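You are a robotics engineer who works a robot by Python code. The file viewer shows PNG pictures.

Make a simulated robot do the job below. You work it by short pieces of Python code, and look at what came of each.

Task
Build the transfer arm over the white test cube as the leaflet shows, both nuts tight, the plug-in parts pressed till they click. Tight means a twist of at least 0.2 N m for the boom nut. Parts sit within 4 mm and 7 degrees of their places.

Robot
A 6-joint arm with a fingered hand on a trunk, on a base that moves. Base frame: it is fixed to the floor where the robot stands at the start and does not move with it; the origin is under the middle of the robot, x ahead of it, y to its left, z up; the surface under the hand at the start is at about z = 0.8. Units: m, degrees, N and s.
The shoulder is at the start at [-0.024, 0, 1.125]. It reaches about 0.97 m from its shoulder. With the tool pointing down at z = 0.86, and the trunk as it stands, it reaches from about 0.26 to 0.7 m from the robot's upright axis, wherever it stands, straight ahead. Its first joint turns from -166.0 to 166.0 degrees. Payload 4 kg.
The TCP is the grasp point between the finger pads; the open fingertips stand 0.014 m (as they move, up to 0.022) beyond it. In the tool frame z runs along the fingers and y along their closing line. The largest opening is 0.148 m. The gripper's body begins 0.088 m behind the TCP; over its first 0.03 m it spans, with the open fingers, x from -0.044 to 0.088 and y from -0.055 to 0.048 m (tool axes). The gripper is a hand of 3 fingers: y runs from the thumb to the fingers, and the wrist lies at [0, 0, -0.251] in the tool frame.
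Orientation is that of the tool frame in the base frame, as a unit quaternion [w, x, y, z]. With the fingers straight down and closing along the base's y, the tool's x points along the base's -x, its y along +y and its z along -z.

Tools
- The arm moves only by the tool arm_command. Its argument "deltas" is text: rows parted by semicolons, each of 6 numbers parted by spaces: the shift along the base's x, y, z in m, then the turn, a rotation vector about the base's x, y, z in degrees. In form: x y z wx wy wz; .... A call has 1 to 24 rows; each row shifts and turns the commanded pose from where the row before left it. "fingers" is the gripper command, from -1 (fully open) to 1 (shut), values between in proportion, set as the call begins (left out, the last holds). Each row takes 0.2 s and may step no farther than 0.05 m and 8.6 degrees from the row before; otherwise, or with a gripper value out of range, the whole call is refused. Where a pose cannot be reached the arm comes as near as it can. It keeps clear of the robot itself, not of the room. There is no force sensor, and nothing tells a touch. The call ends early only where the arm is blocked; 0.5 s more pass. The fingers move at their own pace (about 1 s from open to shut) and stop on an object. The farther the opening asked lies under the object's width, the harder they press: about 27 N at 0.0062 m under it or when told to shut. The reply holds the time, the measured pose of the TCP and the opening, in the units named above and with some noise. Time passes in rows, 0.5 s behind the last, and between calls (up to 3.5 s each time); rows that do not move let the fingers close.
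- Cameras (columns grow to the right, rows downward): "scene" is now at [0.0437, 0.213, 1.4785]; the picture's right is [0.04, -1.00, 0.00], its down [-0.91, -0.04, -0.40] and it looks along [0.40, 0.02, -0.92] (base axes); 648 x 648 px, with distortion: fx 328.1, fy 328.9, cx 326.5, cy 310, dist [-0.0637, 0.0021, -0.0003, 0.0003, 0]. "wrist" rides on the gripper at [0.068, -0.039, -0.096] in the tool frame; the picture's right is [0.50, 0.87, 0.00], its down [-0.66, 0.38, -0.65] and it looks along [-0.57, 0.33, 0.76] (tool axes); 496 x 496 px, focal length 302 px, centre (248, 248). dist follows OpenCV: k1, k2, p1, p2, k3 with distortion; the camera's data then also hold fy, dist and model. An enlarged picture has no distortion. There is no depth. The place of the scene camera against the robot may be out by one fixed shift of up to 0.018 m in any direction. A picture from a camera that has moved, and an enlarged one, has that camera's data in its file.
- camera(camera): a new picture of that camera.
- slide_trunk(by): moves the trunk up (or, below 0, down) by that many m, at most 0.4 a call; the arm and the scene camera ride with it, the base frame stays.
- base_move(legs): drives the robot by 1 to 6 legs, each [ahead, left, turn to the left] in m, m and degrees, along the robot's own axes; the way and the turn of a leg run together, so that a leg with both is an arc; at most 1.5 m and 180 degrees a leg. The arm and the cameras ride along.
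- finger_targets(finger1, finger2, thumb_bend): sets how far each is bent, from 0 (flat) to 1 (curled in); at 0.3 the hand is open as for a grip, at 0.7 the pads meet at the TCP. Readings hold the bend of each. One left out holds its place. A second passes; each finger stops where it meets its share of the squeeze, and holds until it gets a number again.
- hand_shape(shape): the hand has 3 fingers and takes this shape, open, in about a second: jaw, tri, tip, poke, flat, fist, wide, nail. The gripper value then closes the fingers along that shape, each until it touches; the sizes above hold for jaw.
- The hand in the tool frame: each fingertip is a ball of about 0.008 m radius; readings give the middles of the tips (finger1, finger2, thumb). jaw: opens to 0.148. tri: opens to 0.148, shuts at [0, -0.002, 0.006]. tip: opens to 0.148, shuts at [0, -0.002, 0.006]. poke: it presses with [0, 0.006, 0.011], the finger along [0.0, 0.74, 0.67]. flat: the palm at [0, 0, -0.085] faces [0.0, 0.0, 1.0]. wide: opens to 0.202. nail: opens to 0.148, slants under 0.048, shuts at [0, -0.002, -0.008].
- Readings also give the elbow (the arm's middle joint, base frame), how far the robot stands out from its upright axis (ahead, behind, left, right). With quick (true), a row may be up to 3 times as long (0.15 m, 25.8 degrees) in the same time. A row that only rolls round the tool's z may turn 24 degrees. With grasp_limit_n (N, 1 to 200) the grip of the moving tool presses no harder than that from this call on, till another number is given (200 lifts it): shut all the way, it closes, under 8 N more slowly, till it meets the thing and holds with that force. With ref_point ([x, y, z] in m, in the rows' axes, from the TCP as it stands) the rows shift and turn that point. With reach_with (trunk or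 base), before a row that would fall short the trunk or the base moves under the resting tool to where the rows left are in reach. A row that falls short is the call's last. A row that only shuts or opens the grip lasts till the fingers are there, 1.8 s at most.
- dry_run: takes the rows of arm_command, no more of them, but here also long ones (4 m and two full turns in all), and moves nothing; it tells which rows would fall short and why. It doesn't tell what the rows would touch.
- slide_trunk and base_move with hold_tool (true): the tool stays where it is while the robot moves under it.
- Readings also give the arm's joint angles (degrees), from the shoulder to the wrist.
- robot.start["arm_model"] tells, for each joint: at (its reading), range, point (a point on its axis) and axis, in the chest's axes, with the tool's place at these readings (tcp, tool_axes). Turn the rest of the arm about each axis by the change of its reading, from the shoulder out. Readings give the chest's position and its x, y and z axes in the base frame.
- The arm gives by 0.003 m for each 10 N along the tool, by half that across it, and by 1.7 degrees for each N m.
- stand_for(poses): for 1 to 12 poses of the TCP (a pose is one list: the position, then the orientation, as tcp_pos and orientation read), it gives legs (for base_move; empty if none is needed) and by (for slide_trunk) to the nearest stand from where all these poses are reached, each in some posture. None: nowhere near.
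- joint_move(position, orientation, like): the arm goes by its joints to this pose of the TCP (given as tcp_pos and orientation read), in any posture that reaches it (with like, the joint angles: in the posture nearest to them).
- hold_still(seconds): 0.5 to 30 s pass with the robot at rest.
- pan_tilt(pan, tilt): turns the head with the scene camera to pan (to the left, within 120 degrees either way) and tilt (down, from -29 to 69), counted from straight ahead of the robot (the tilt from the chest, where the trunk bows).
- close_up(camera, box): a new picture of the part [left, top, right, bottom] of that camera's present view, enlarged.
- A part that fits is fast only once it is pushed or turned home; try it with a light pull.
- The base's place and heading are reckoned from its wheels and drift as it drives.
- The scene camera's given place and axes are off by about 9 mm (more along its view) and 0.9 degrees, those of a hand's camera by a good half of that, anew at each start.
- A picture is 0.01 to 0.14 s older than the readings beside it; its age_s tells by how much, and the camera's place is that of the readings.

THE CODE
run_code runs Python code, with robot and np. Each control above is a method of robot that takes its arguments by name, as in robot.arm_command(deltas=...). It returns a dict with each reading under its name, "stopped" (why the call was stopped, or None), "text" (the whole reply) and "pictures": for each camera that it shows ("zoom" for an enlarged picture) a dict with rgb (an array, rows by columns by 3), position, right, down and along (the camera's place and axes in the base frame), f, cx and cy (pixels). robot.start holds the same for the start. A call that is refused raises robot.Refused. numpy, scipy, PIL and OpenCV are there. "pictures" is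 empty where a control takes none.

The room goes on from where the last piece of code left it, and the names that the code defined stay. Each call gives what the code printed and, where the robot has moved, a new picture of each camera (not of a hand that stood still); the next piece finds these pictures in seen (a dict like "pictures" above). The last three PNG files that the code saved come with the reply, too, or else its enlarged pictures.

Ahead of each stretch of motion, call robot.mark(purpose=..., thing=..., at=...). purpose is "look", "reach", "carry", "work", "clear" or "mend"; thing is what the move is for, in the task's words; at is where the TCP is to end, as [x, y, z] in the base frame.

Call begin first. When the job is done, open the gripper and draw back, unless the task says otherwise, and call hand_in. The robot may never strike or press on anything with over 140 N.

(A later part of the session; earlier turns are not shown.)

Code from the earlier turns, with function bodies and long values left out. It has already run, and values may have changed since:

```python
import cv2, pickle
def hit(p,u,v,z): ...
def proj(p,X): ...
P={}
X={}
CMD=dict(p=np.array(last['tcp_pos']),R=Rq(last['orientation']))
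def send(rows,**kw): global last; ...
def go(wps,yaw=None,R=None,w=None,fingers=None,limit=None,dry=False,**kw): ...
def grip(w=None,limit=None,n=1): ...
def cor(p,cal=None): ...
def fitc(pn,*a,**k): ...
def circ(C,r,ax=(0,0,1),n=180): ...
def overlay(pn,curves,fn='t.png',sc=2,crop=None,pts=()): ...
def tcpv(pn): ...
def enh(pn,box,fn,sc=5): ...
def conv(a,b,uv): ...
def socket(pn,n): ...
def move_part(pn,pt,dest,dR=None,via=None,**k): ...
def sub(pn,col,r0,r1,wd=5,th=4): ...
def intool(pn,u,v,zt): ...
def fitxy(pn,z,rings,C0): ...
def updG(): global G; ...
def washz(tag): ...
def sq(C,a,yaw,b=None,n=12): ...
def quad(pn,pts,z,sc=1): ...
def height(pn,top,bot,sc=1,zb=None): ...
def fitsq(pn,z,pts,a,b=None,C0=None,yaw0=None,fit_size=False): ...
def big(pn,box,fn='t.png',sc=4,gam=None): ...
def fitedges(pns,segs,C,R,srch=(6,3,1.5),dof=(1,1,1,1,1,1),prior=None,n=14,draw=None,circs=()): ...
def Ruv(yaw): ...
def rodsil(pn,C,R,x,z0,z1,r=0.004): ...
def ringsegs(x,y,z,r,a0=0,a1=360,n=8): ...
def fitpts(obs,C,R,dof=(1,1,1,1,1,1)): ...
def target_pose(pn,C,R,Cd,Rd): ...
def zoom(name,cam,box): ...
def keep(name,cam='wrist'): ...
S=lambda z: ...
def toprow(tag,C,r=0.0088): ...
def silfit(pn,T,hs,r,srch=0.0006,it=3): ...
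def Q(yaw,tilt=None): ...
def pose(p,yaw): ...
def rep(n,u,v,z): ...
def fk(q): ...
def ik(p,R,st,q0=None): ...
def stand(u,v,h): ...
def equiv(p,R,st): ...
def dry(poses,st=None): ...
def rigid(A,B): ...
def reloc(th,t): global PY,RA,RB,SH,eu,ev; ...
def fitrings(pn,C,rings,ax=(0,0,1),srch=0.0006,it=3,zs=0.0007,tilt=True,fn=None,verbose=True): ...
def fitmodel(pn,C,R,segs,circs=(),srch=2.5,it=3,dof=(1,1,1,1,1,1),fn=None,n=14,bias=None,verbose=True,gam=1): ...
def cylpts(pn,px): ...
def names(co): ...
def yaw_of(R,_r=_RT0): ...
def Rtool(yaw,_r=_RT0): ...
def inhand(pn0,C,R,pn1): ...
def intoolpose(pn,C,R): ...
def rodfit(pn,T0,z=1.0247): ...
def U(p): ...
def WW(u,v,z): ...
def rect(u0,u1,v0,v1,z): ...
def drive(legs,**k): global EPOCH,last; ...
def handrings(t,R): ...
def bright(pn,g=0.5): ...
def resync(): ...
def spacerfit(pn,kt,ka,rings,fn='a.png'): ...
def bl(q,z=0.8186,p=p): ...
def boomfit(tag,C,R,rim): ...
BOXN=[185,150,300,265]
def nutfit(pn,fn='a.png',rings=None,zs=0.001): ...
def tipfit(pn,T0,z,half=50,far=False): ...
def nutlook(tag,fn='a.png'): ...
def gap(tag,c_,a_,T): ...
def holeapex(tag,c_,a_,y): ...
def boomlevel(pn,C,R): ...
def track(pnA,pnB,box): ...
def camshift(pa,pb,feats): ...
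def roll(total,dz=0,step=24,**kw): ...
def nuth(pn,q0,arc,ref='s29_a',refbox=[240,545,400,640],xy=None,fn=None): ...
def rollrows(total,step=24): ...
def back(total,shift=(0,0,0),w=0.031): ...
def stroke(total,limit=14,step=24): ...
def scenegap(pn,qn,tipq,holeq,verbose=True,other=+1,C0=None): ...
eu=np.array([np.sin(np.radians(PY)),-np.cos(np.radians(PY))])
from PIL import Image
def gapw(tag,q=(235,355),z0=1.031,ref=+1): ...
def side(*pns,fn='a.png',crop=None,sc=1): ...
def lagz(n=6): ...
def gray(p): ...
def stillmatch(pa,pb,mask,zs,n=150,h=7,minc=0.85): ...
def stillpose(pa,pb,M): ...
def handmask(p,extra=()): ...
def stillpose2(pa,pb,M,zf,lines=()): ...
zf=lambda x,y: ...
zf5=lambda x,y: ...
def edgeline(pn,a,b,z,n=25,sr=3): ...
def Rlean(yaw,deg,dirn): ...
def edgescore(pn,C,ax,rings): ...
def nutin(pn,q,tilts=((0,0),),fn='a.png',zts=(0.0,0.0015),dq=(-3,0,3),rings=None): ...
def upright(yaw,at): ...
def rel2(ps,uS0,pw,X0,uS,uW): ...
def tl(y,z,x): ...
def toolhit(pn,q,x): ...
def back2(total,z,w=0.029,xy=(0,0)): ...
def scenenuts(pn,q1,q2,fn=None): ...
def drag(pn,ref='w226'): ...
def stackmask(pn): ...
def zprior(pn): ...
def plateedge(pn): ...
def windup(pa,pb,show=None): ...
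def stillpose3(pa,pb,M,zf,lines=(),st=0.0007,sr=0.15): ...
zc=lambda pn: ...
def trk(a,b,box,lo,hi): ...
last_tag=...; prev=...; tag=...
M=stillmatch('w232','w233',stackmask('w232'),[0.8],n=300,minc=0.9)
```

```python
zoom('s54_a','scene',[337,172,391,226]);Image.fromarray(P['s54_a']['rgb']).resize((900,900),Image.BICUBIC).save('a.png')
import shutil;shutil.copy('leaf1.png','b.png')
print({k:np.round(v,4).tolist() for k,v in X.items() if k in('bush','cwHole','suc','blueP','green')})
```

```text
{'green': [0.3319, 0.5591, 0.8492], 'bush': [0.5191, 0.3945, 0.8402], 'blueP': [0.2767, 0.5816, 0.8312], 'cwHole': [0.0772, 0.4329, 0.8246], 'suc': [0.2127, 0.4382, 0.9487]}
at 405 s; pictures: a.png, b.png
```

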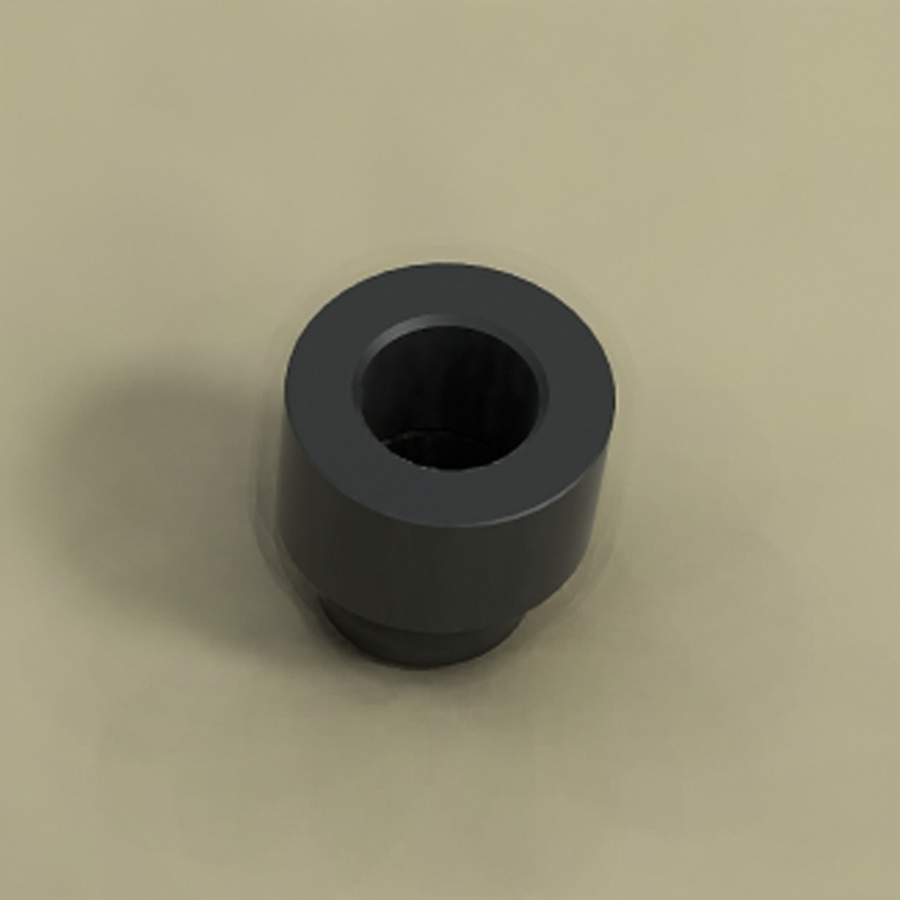

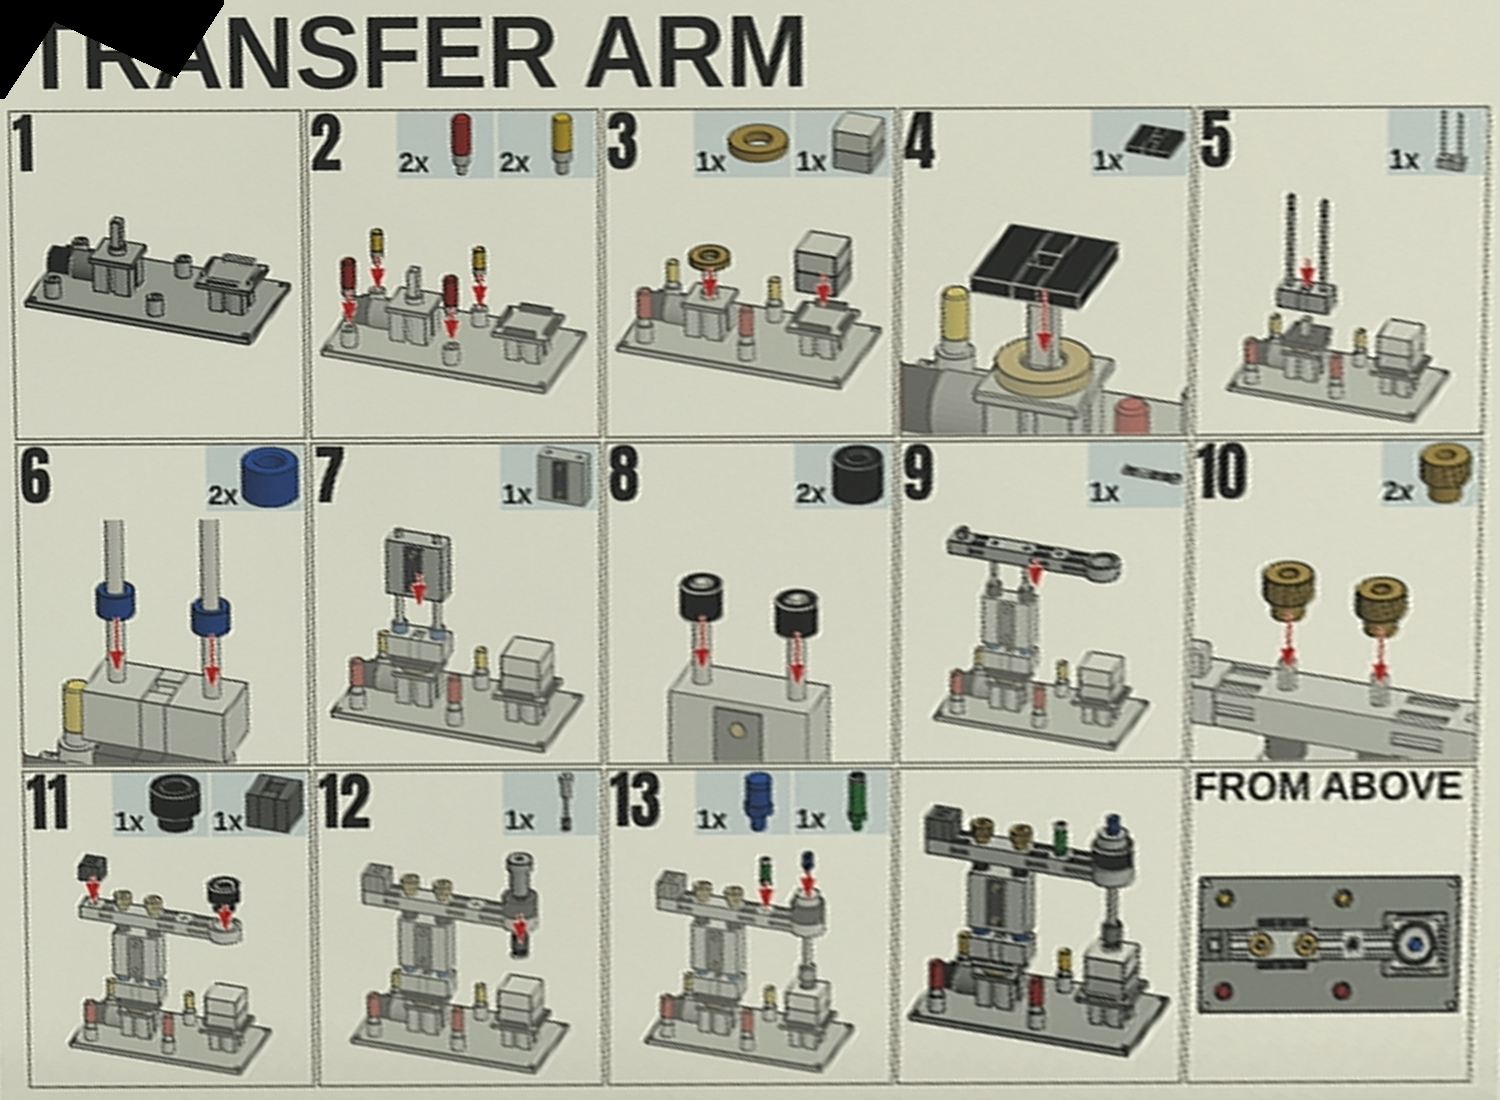

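```python
B0=X['bush'].copy();HB=B0+[0,0,0.048];c0=CMD['p'].copy();dirn=(HB-c0)*[1,1,0];dirn/=np.linalg.norm(dirn)
wps=[c0+[0,0,0.045],np.r_[(c0+dirn*0.09)[:2],1.078],HB+[0,0,0.05],HB]
kw=dict(yaw=-150,rwin=(0.1,0.95),v0=0.012,rad=[0.02,0.06,0.045])
go(wps,dry=True,**kw)
robot.mark(purpose='reach',thing='black bush',at=[float(x) for x in B0-[0,0,0.003]])
r=go(wps,w=0.062,limit=12,**kw)
keep('w240');p=cor(P['w240']);q=proj(p,B0[None])[0];print(q)
zoom('w240_a','wrist',[int(q[0])-65,int(q[1])-78,int(q[0])+65,int(q[1])+52]);Image.fromarray(P['w240_a']['rgb']).resize((992,992),Image.BICUBIC).save('a.png')
```

```text
13 every row is in reach
tcp [0.5195 0.3938 0.8871] err mm [ 0.4 -0.6 -1.1] yaw -150.09 tilt [ 0.06 -0.22] roterr [-0.22 -0.06 -0.09] w 0.0618 stopped None
[242.8902 178.3441]
at 408 s; pictures: scene, wrist, a.png
```

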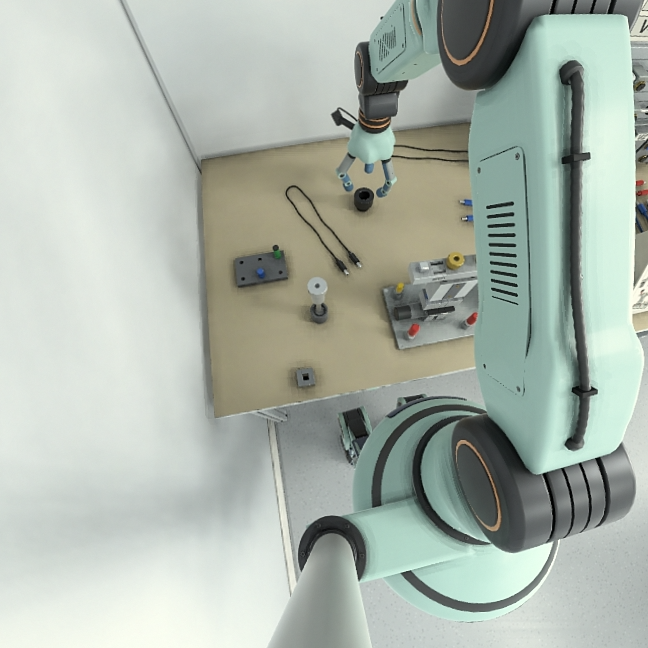

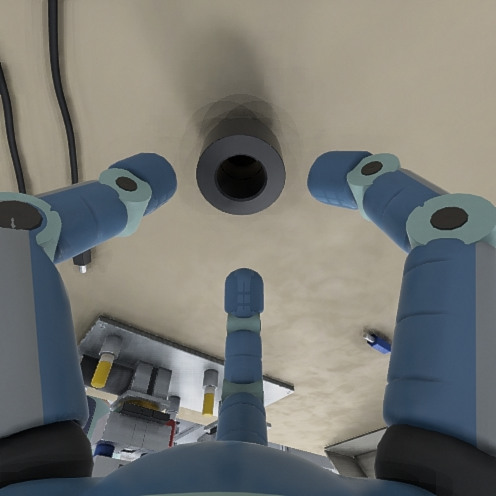

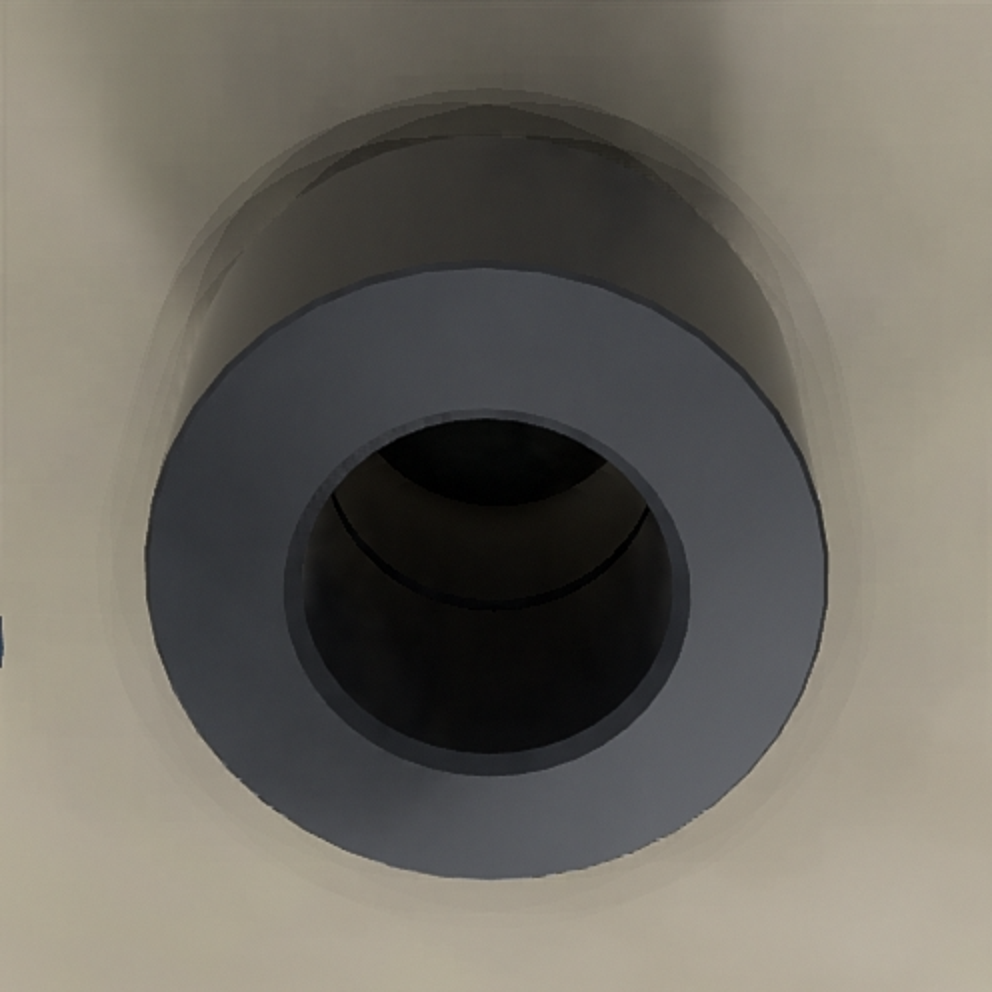

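```python
p=cor(P['w240_a'])
for z in (0.838,0.8405,0.843):
    f=fitc('w240_a',hit(p,243.5,293,z),0.0236,srch=0.001);g=fitc('w240_a',hit(p,243.5,293,z),0.0128,srch=0.0005)
    print(z,f['C'],f['r'],f['mad'],g['C'],g['r'],g['mad'])
ps=cor(P['s54_a']);fs=fitc('s54_a',hit(ps,324,284,0.8405),0.0236,srch=0.001);print('scene',fs['C'],fs['r'],fs['mad'])
f=fitc('w240_a',hit(p,243.5,293,0.8405),0.0236,srch=0.001);CB=f['C']
overlay('w240_a',[circ(CB,f['r']),circ(CB-[0,0,0.024],f['r']),circ(CB-[0,0,0.026],f['r']),circ(CB-[0,0,0.042],0.016),circ(CB-[0,0,0.042],0.0125)],'a.png')
overlay('s54_a',[circ(fs['C'],fs['r']),circ(fs['C']-[0,0,0.024],fs['r']),circ(fs['C']-[0,0,0.026],fs['r']),circ(fs['C']-[0,0,0.042],0.016)],'b.png')
```

```text
0.838 [0.5174 0.3939 0.838 ] 0.02426296686936405 0.016955357541974247 [0.5176 0.3943 0.838 ] 0.013159378653196064 0.017817847805269772
0.8405 [0.5181 0.3951 0.8405] 0.023852713601737834 0.017172531936639895 [0.5183 0.3954 0.8405] 0.012936279403623208 0.015958328790959826
0.843 [0.5188 0.3962 0.843 ] 0.023441557029839067 0.015543498176753129 [0.5193 0.3969 0.843 ] 0.013040544119204536 0.07017489595579258
scene [0.5179 0.3949 0.8405] 0.023934363781367023 0.032920372405915235
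at 408 s; pictures: a.png, b.png
```

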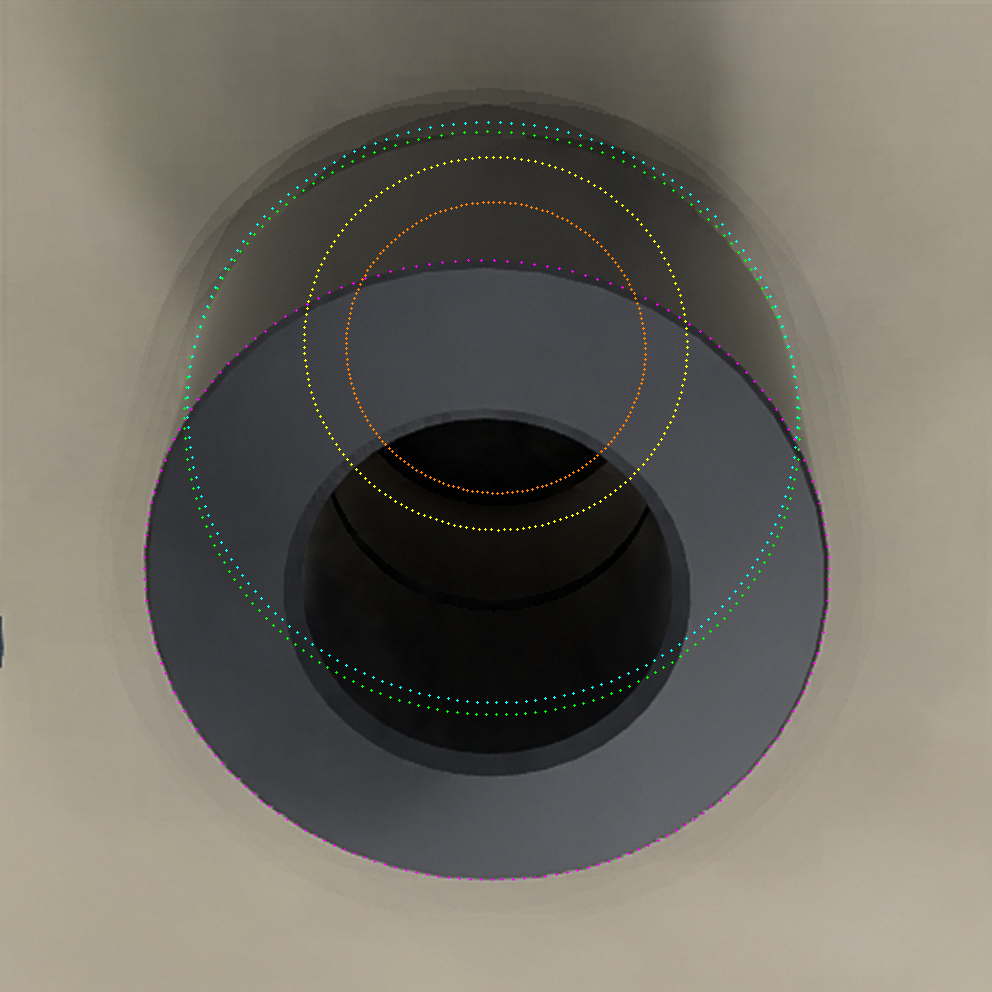

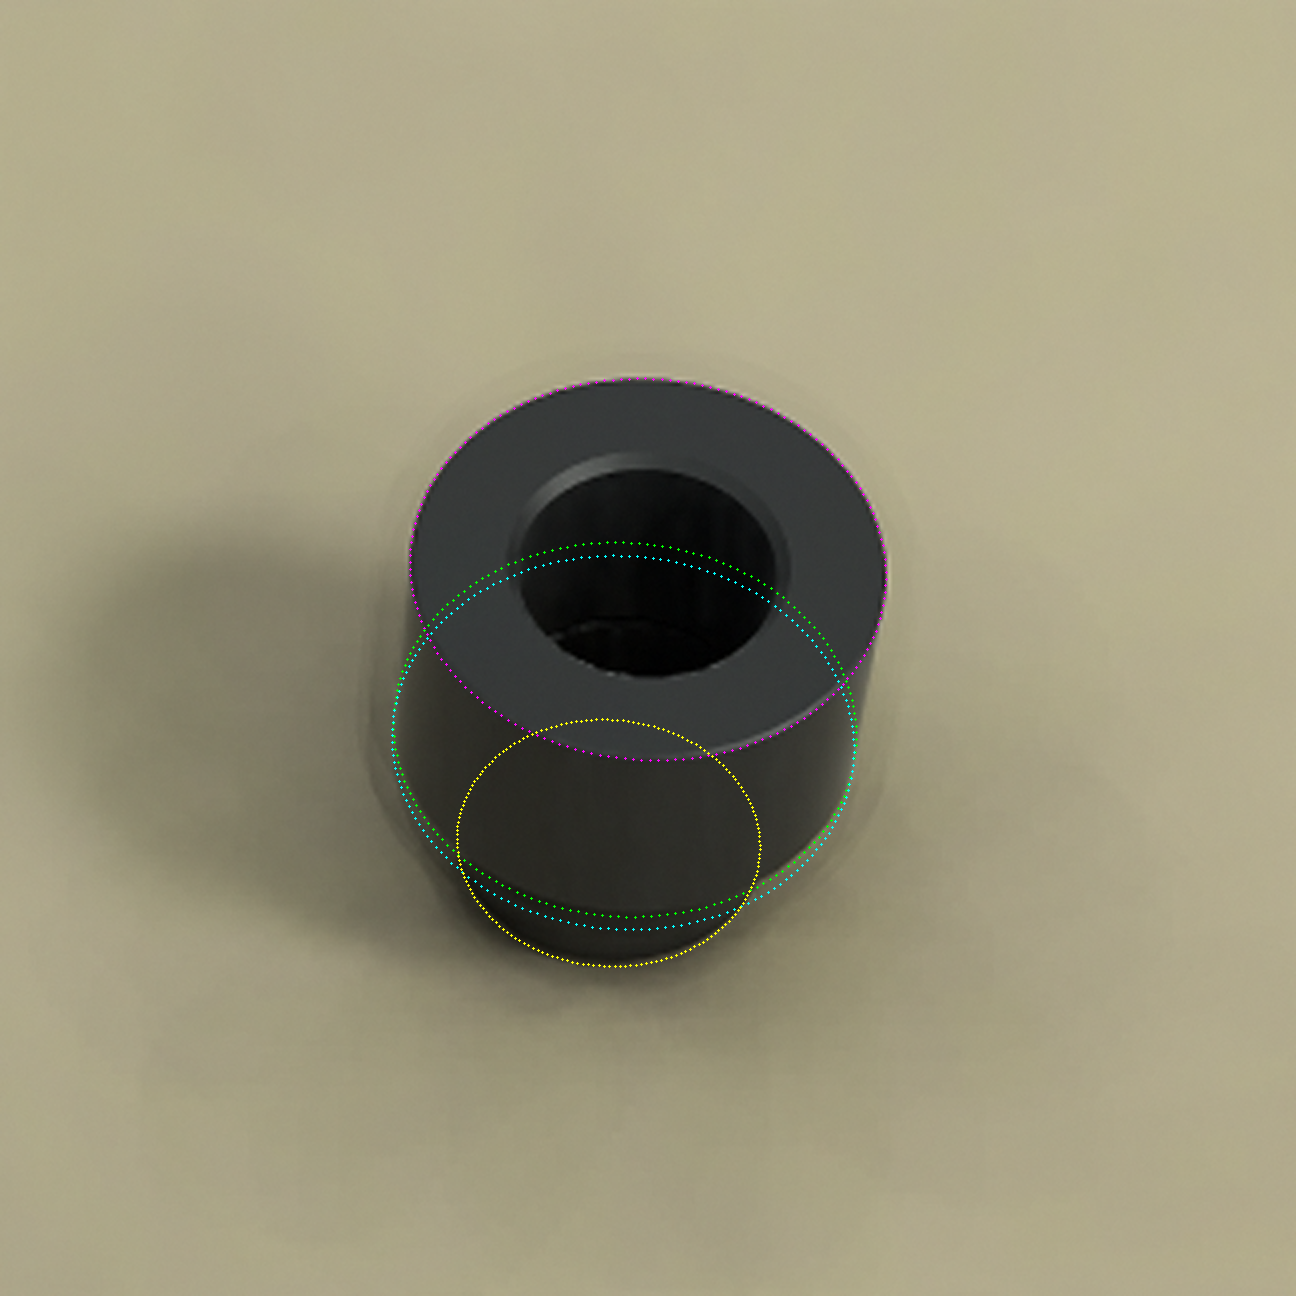

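```python
CB=np.array([0.5180,0.3949,0.8400]);d=CB-[0,0,0.002]-tcpv('w240_a');print(d*1e3)
TB=CMD['p']+d
robot.mark(purpose='reach',thing='black bush',at=[float(x) for x in TB])
r=go([CMD['p']+[d[0],d[1],-0.012],TB],v0=0.012,v1=0.007,acc=0.008,rad=0.01)
r=grip(limit=12)
keep('w241');zoom('w241_a','wrist',[163,140,323,300]);Image.fromarray(P['w241_a']['rgb']).resize((992,992),Image.BICUBIC).save('a.png')
```

```text
[ -1.278    0.6147 -50.1444]
tcp [0.5181 0.3936 0.8361] err mm [ 0.3 -1.5 -2. ] yaw -150.09 tilt [ 0.06 -0.22] roterr [-0.22 -0.06 -0.09] w 0.0618 stopped None
tcp [0.5179 0.3935 0.8357] err mm [ 0.1 -1.6 -2.3] yaw -150.09 tilt [ 0.06 -0.22] roterr [-0.22 -0.06 -0.09] w 0.0437 stopped None
tips [[0.0249, 0.0134, 0.0051], [-0.0255, 0.0137, 0.0048], [0.0002, -0.0281, 0.0053]] bend [0.59, 0.59, 0.58]
at 411 s; pictures: scene, wrist, a.png
```

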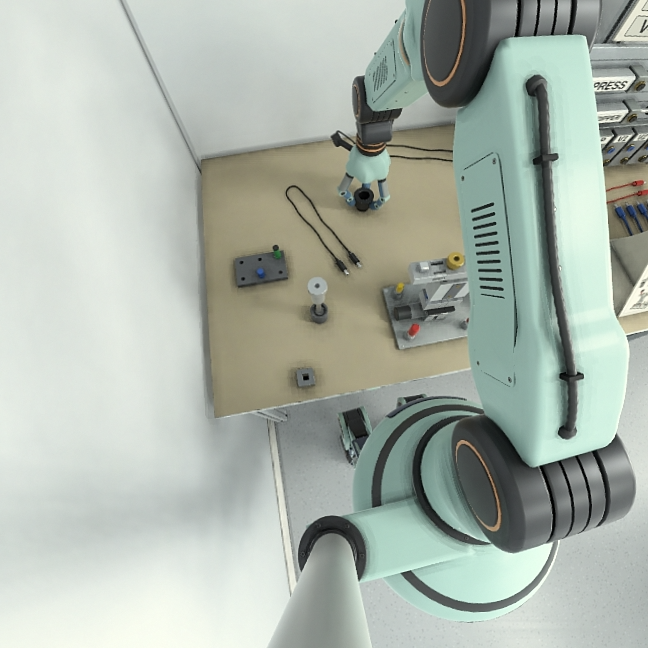

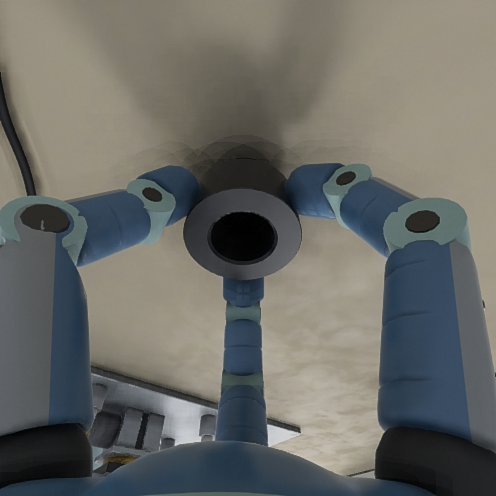

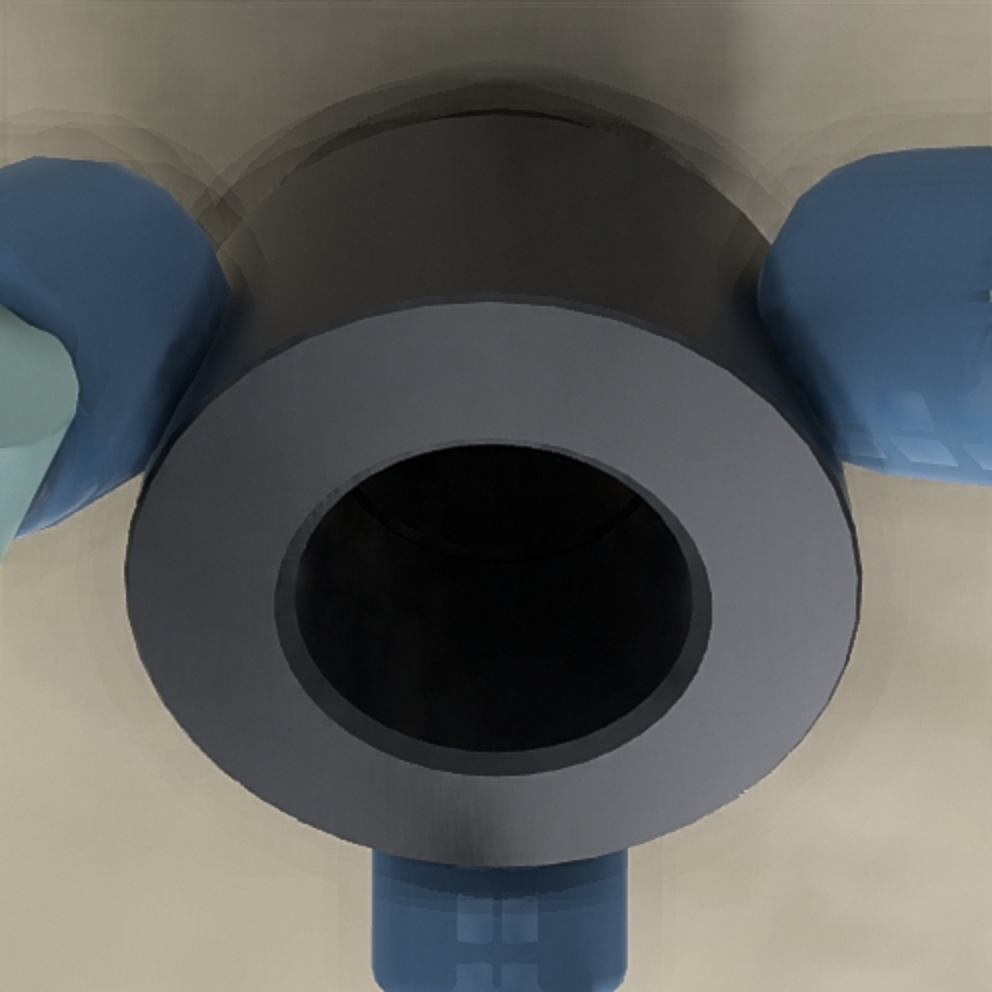

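```python
BUSH=[(0.0005,0.024,True,85),(0.0,0.0235,False,45),(0.0012,0.013,False,70),(0.024,0.024,False,22)]
bt,ba=nutin('w241_a',(246.5,303),tilts=((0,0),),zts=(-0.003,-0.001),dq=(-3,0,3),rings=BUSH)
RG=np.array([0.319,0.076,1.0087]);HR=RG+[0,0,0.013+0.042]-Rtool(-98).apply(bt)+[0,0,0.0006];c0=CMD['p'].copy();dirn=(c0-HR)*[1,1,0];dirn/=np.linalg.norm(dirn)
wps=[c0+[0,0,0.05],np.r_[(HR+dirn*0.09)[:2],HR[2]+0.025],HR+[0,0,0.025],HR]
kw=dict(yaw=-98,rwin=(0.08,0.92),v0=0.012,v1=0.007,rad=[0.04,0.06,0.02])
go(wps,dry=True,**kw)
print(dry([(wps[0],-150),(wps[1],-110),(wps[2],-98),(HR,-98),(HR-[0,0,0.033],-98)]))
```

```text
score 0.29 in tool [ 0.5  -0.06 -3.75] [ 0.57 -0.4 ] top [0.5184 0.3951 0.8411] lean [0.23 0.85]
14 every row is in reach
every row is in reach
at 411 s; pictures: scene, wrist, a.png
```

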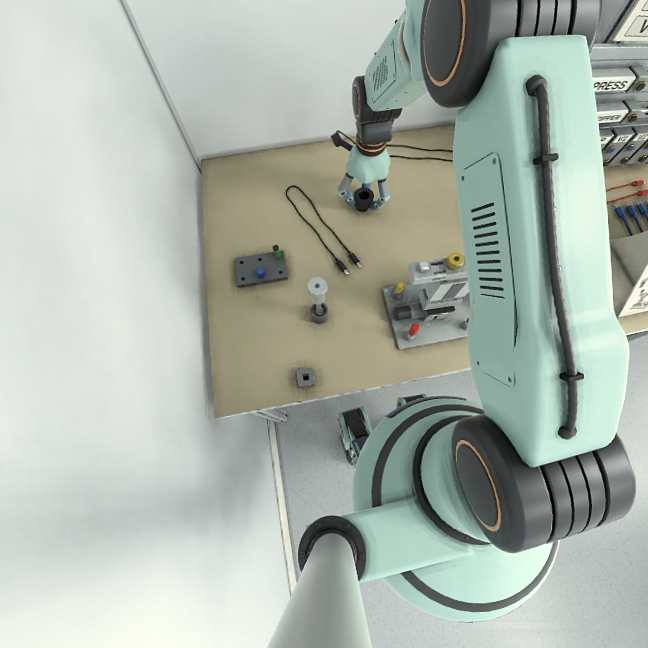

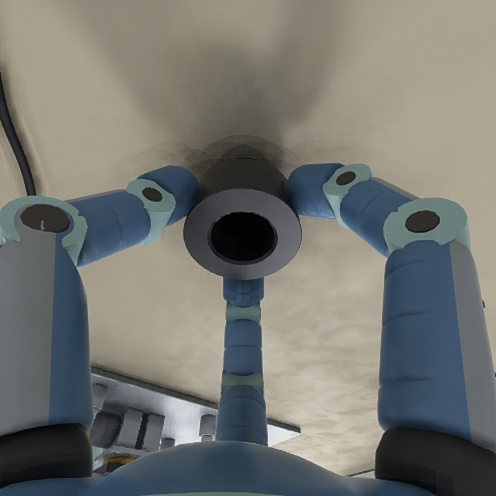

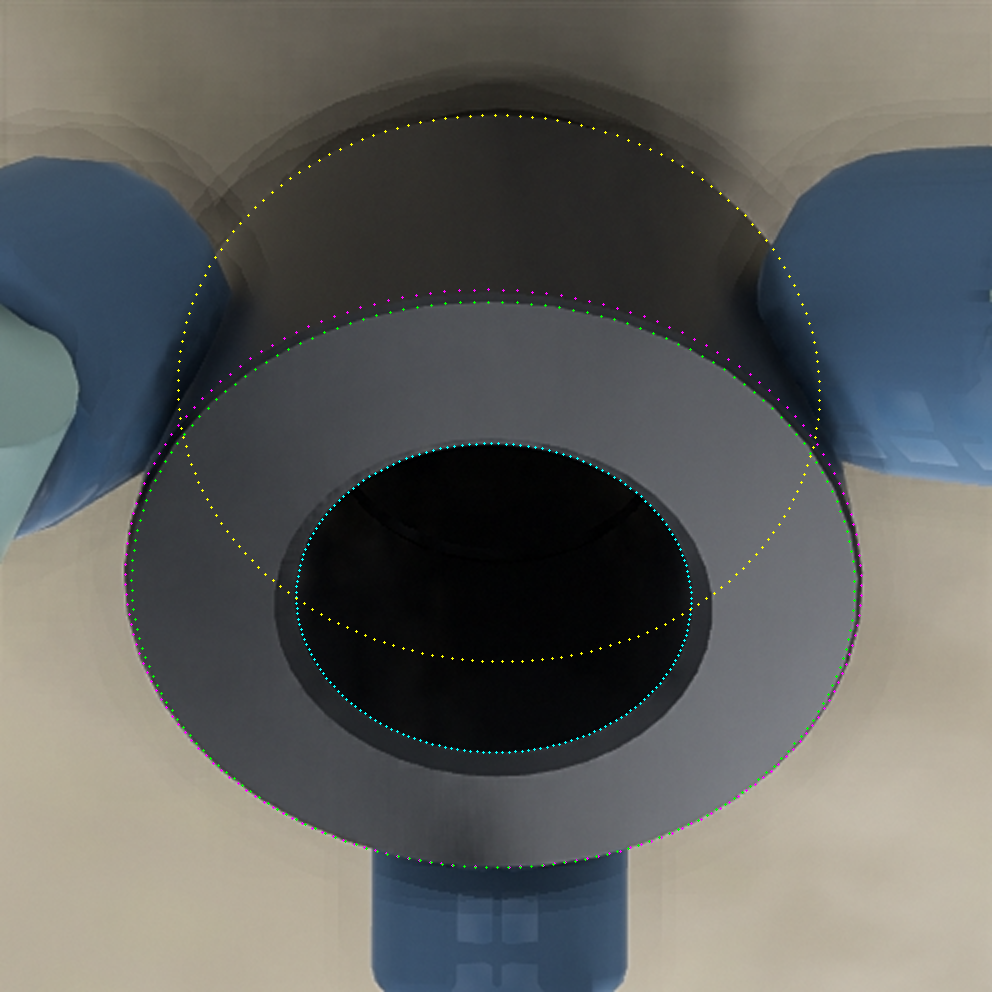

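```python
robot.mark(purpose='carry',thing='black bush',at=[float(x) for x in HR-[0,0,0.031]])
r=go(wps,**kw)
keep('w242');zoom('w242_a','wrist',[163,140,323,300]);zoom('w242_c','wrist',[140,0,350,210]);zoom('s55_a','scene',[510,200,600,290])
Image.fromarray(P['w242_c']['rgb']).resize((992,992),Image.BICUBIC).save('b.png');Image.fromarray(P['s55_a']['rgb']).resize((972,972),Image.BICUBIC).save('c.png')
bt,ba=nutin('w242_a',(246.5,303),tilts=((0,0),),zts=(-0.0037,),dq=(-3,0,3),rings=BUSH)
```

```text
tcp [0.3182 0.0765 1.0574] err mm [-0.8  1.  -3.1] yaw -97.87 tilt [0. 0.] roterr [0.   0.   0.13] w 0.0437 stopped None
score 0.52 in tool [ 0.57 -0.04 -3.89] [ 0.62 -0.47] top [0.3185 0.0765 1.0635] lean [-0.49  0.59]
at 414 s; pictures: scene, wrist, b.png, c.png, a.png
```

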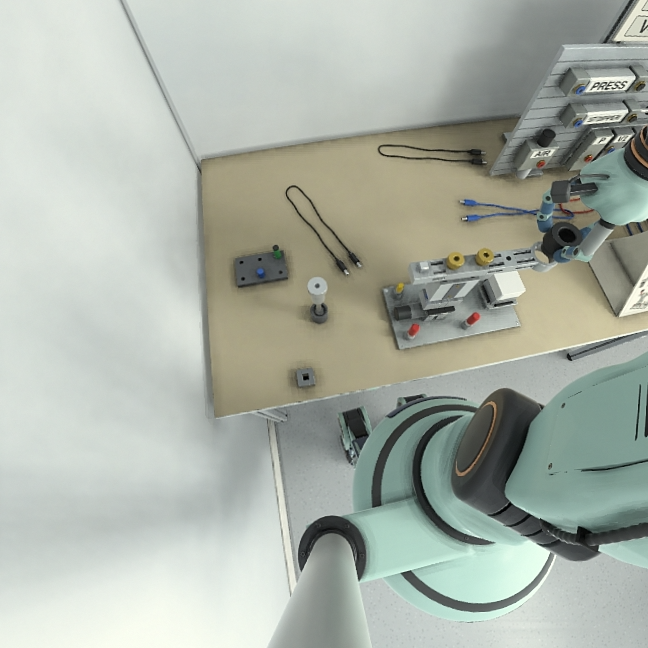

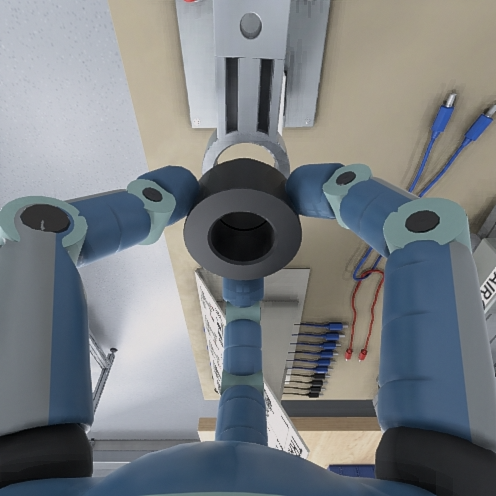

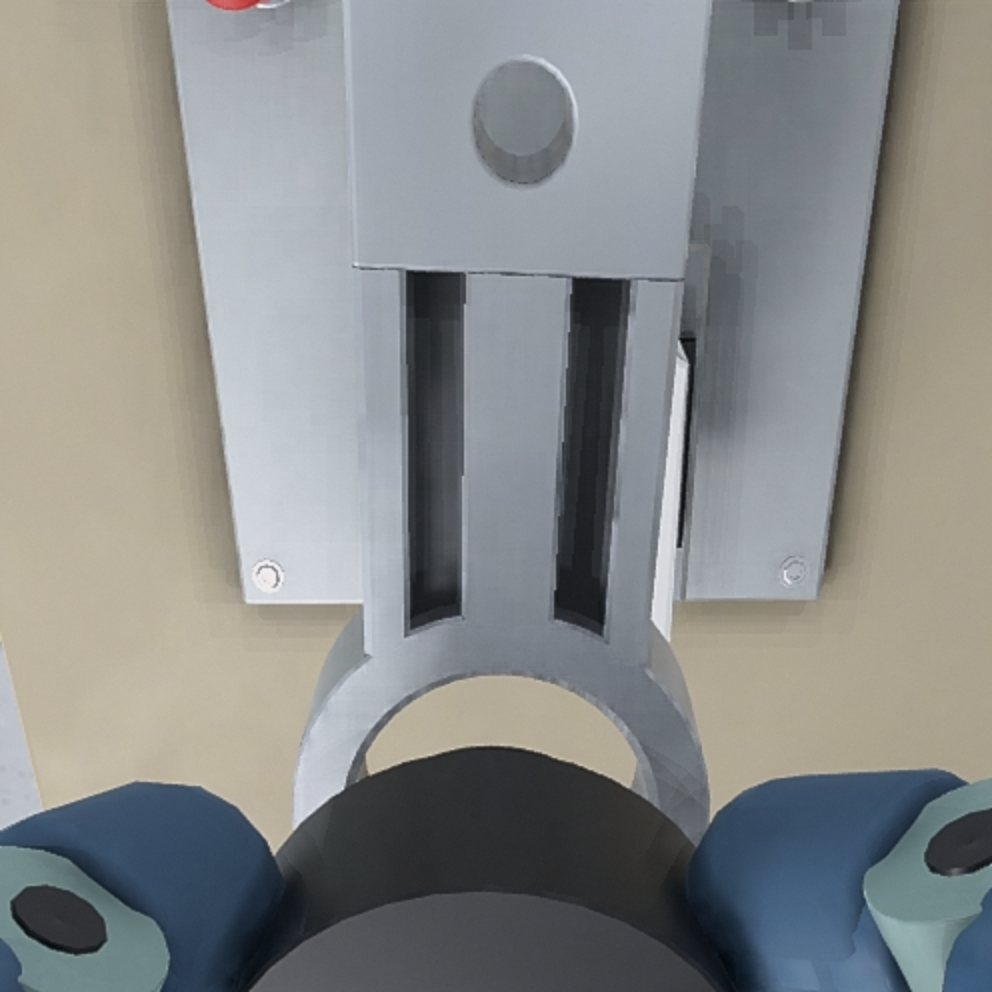

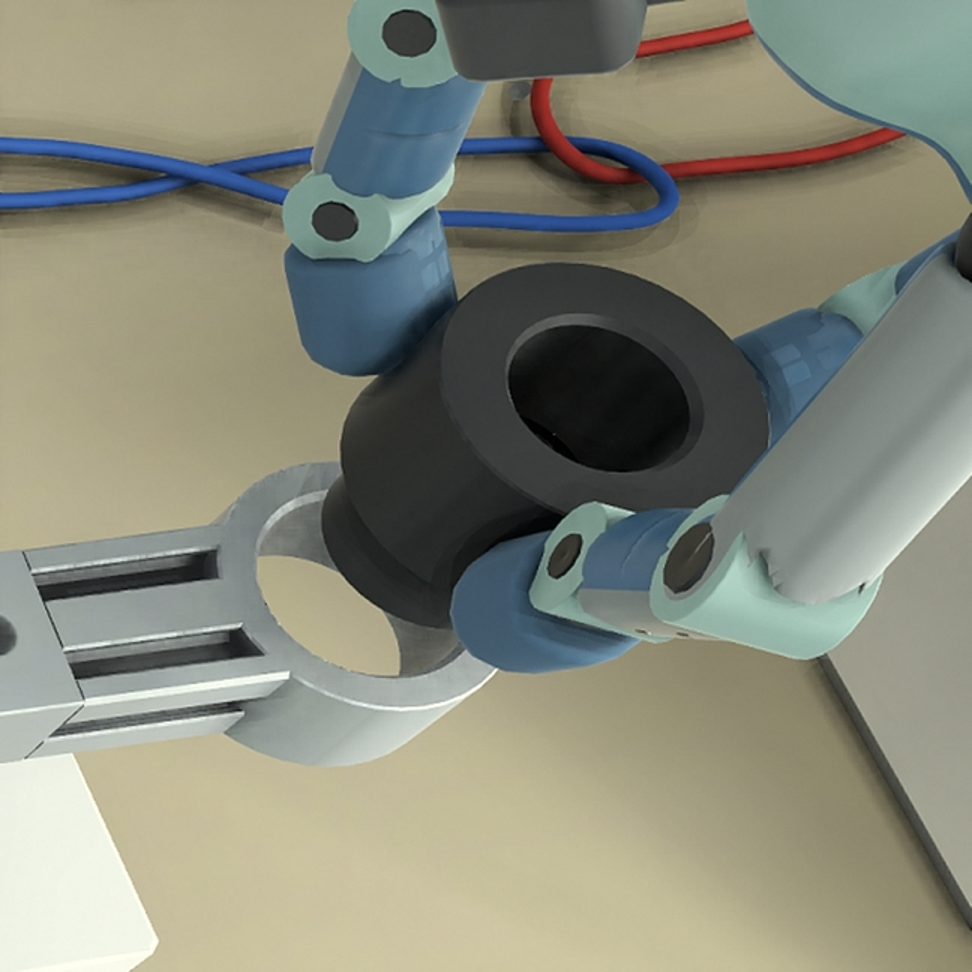

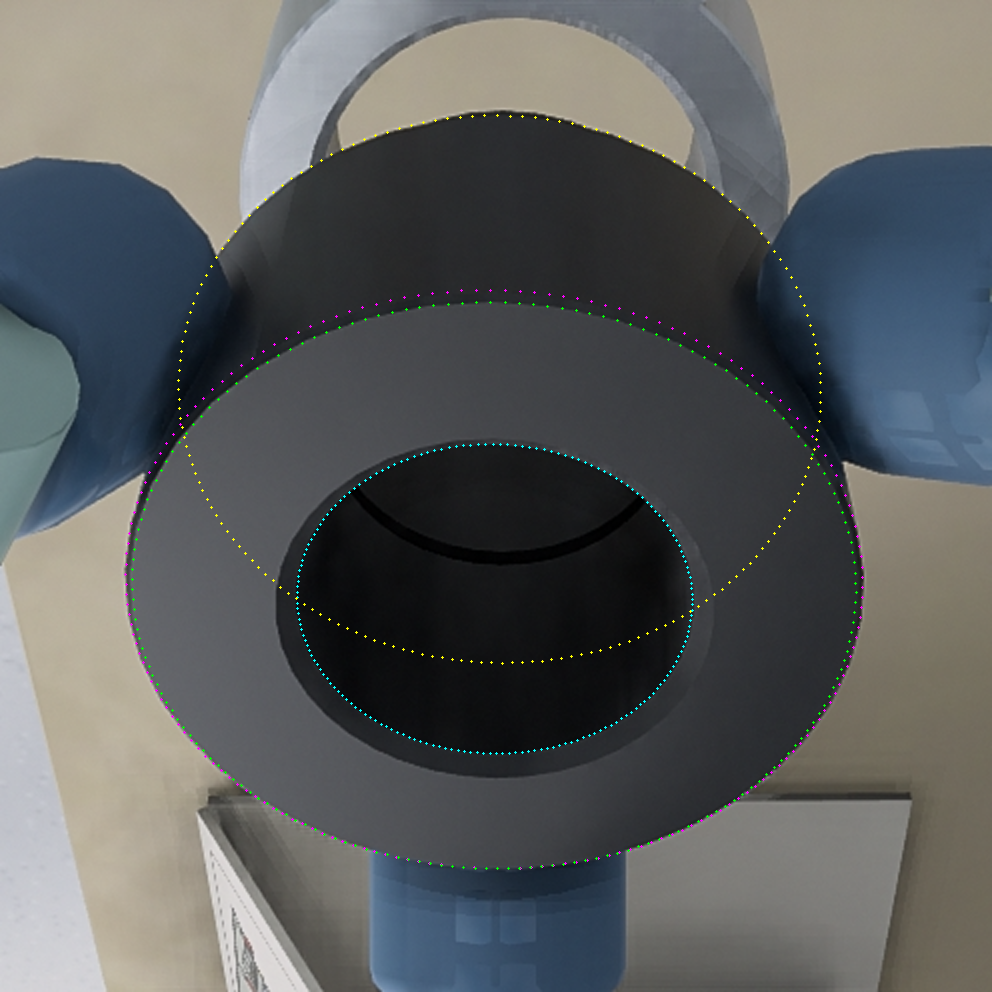

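```python
p=cor(P['w242_c']);h3=hit(p,262.5,60,1.0087)
segs5=[((0.066,0.015,0),(0.085,0.015,0)),((0.066,-0.015,0),(0.085,-0.015,0))]
circs5=[((0.073,0,0),0.0042,(0,360)),((0.138,0,-0.0012),0.0165,(125,235)),((0.138,0,0),0.024,(85,110)),((0.138,0,0),0.024,(250,275))]
C,R=fitmodel('w242_c',h3-0.073*Ruv(20.3).apply([1,0,0]),Ruv(20.3),segs5,circs5,dof=(1,1,1,0,0,1),srch=4,it=6,fn='a.png')
RGm=C+R.apply([0.138,0,0]);Rt=P['w242_a']['Rt'];bb=tcpv('w242_a')+Rt.apply(bt-0.042*ba);print('ring',RGm,'ring-foot',(RGm-bb)*1e3)
def plateaxis(pn,l,r_):
    a=edgeline(pn,*l,0.805);b=edgeline(pn,*r_,0.805);da=a[0][1]-a[0][0];db=b[0][1]-b[0][0];da*=np.sign(da[:2]@eu[:2]);db*=np.sign(db[:2]@eu[:2]);e=da+db;e/=np.linalg.norm(e);n=np.array([-e[1],e[0],0]);m=(a[0].mean(0)+b[0].mean(0))/2
    print('plate yaw %.2f'%(np.degrees(np.arctan2(n[1],n[0]))),'width %.1f'%(abs((a[0].mean(0)-b[0].mean(0))@n)*1e3));return m,e,n
m,e,n=plateaxis('w242_c',((85,10),(121,290)),((448,10),(411,290)))
print('off the plate axis mm: shaft %.2f ring %.2f'%((C-m)@n*1e3,(RGm-m)@n*1e3))
ps=cor(P['s55_a']);fb=fitc('s55_a',hit(ps,403,260,1.0635),0.013,srch=0.001);print(fb['uv'],fb['r'],fb['mad'])
fr=fitc('s55_a',hit(ps,247,388,1.0087),0.0177,srch=0.001,fixr=True,arc=(0,360));print(fr['uv'],fr['mad'])
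overlay('s55_a',[fb['ring'],fr['ring']],'b.png')
top=tcpv('w242_a')+Rt.apply(bt)
x,f=rel2(ps,np.array(fb['uv']),p,top-[0,0,0.0012],np.array(fr['uv']),proj(p,RGm[None])[0]);print('two views',(x-bb)*1e3,np.round(f,1))
```

```text
w242_c C [0.272  0.2067 1.0065] uv [0.45 0.08] yaw 20.16 tilt [0. 0.] res [-0.0, -1.3, -0.4, -0.2, -0.0, 0.2]
ring [0.3195 0.0772 1.0065] ring-foot [  0.6174   1.0608 -14.9878]
w242_c dir 22.703 rms mm 0.11 len 105
w242_c dir 22.430 rms mm 0.17 len 105
plate yaw 22.57 width 140.1
off the plate axis mm: shaft -0.01 ring -5.81
[404.0354 257.5181] 0.013293019733242139 0.06087121949261433
[244.1825 389.9012] 0.042727555307284525
two views [  1.174   -0.5188 -18.0419] [-0.4 -0.1 -0.3  0.4]
at 414 s; pictures: a.png, b.png
```

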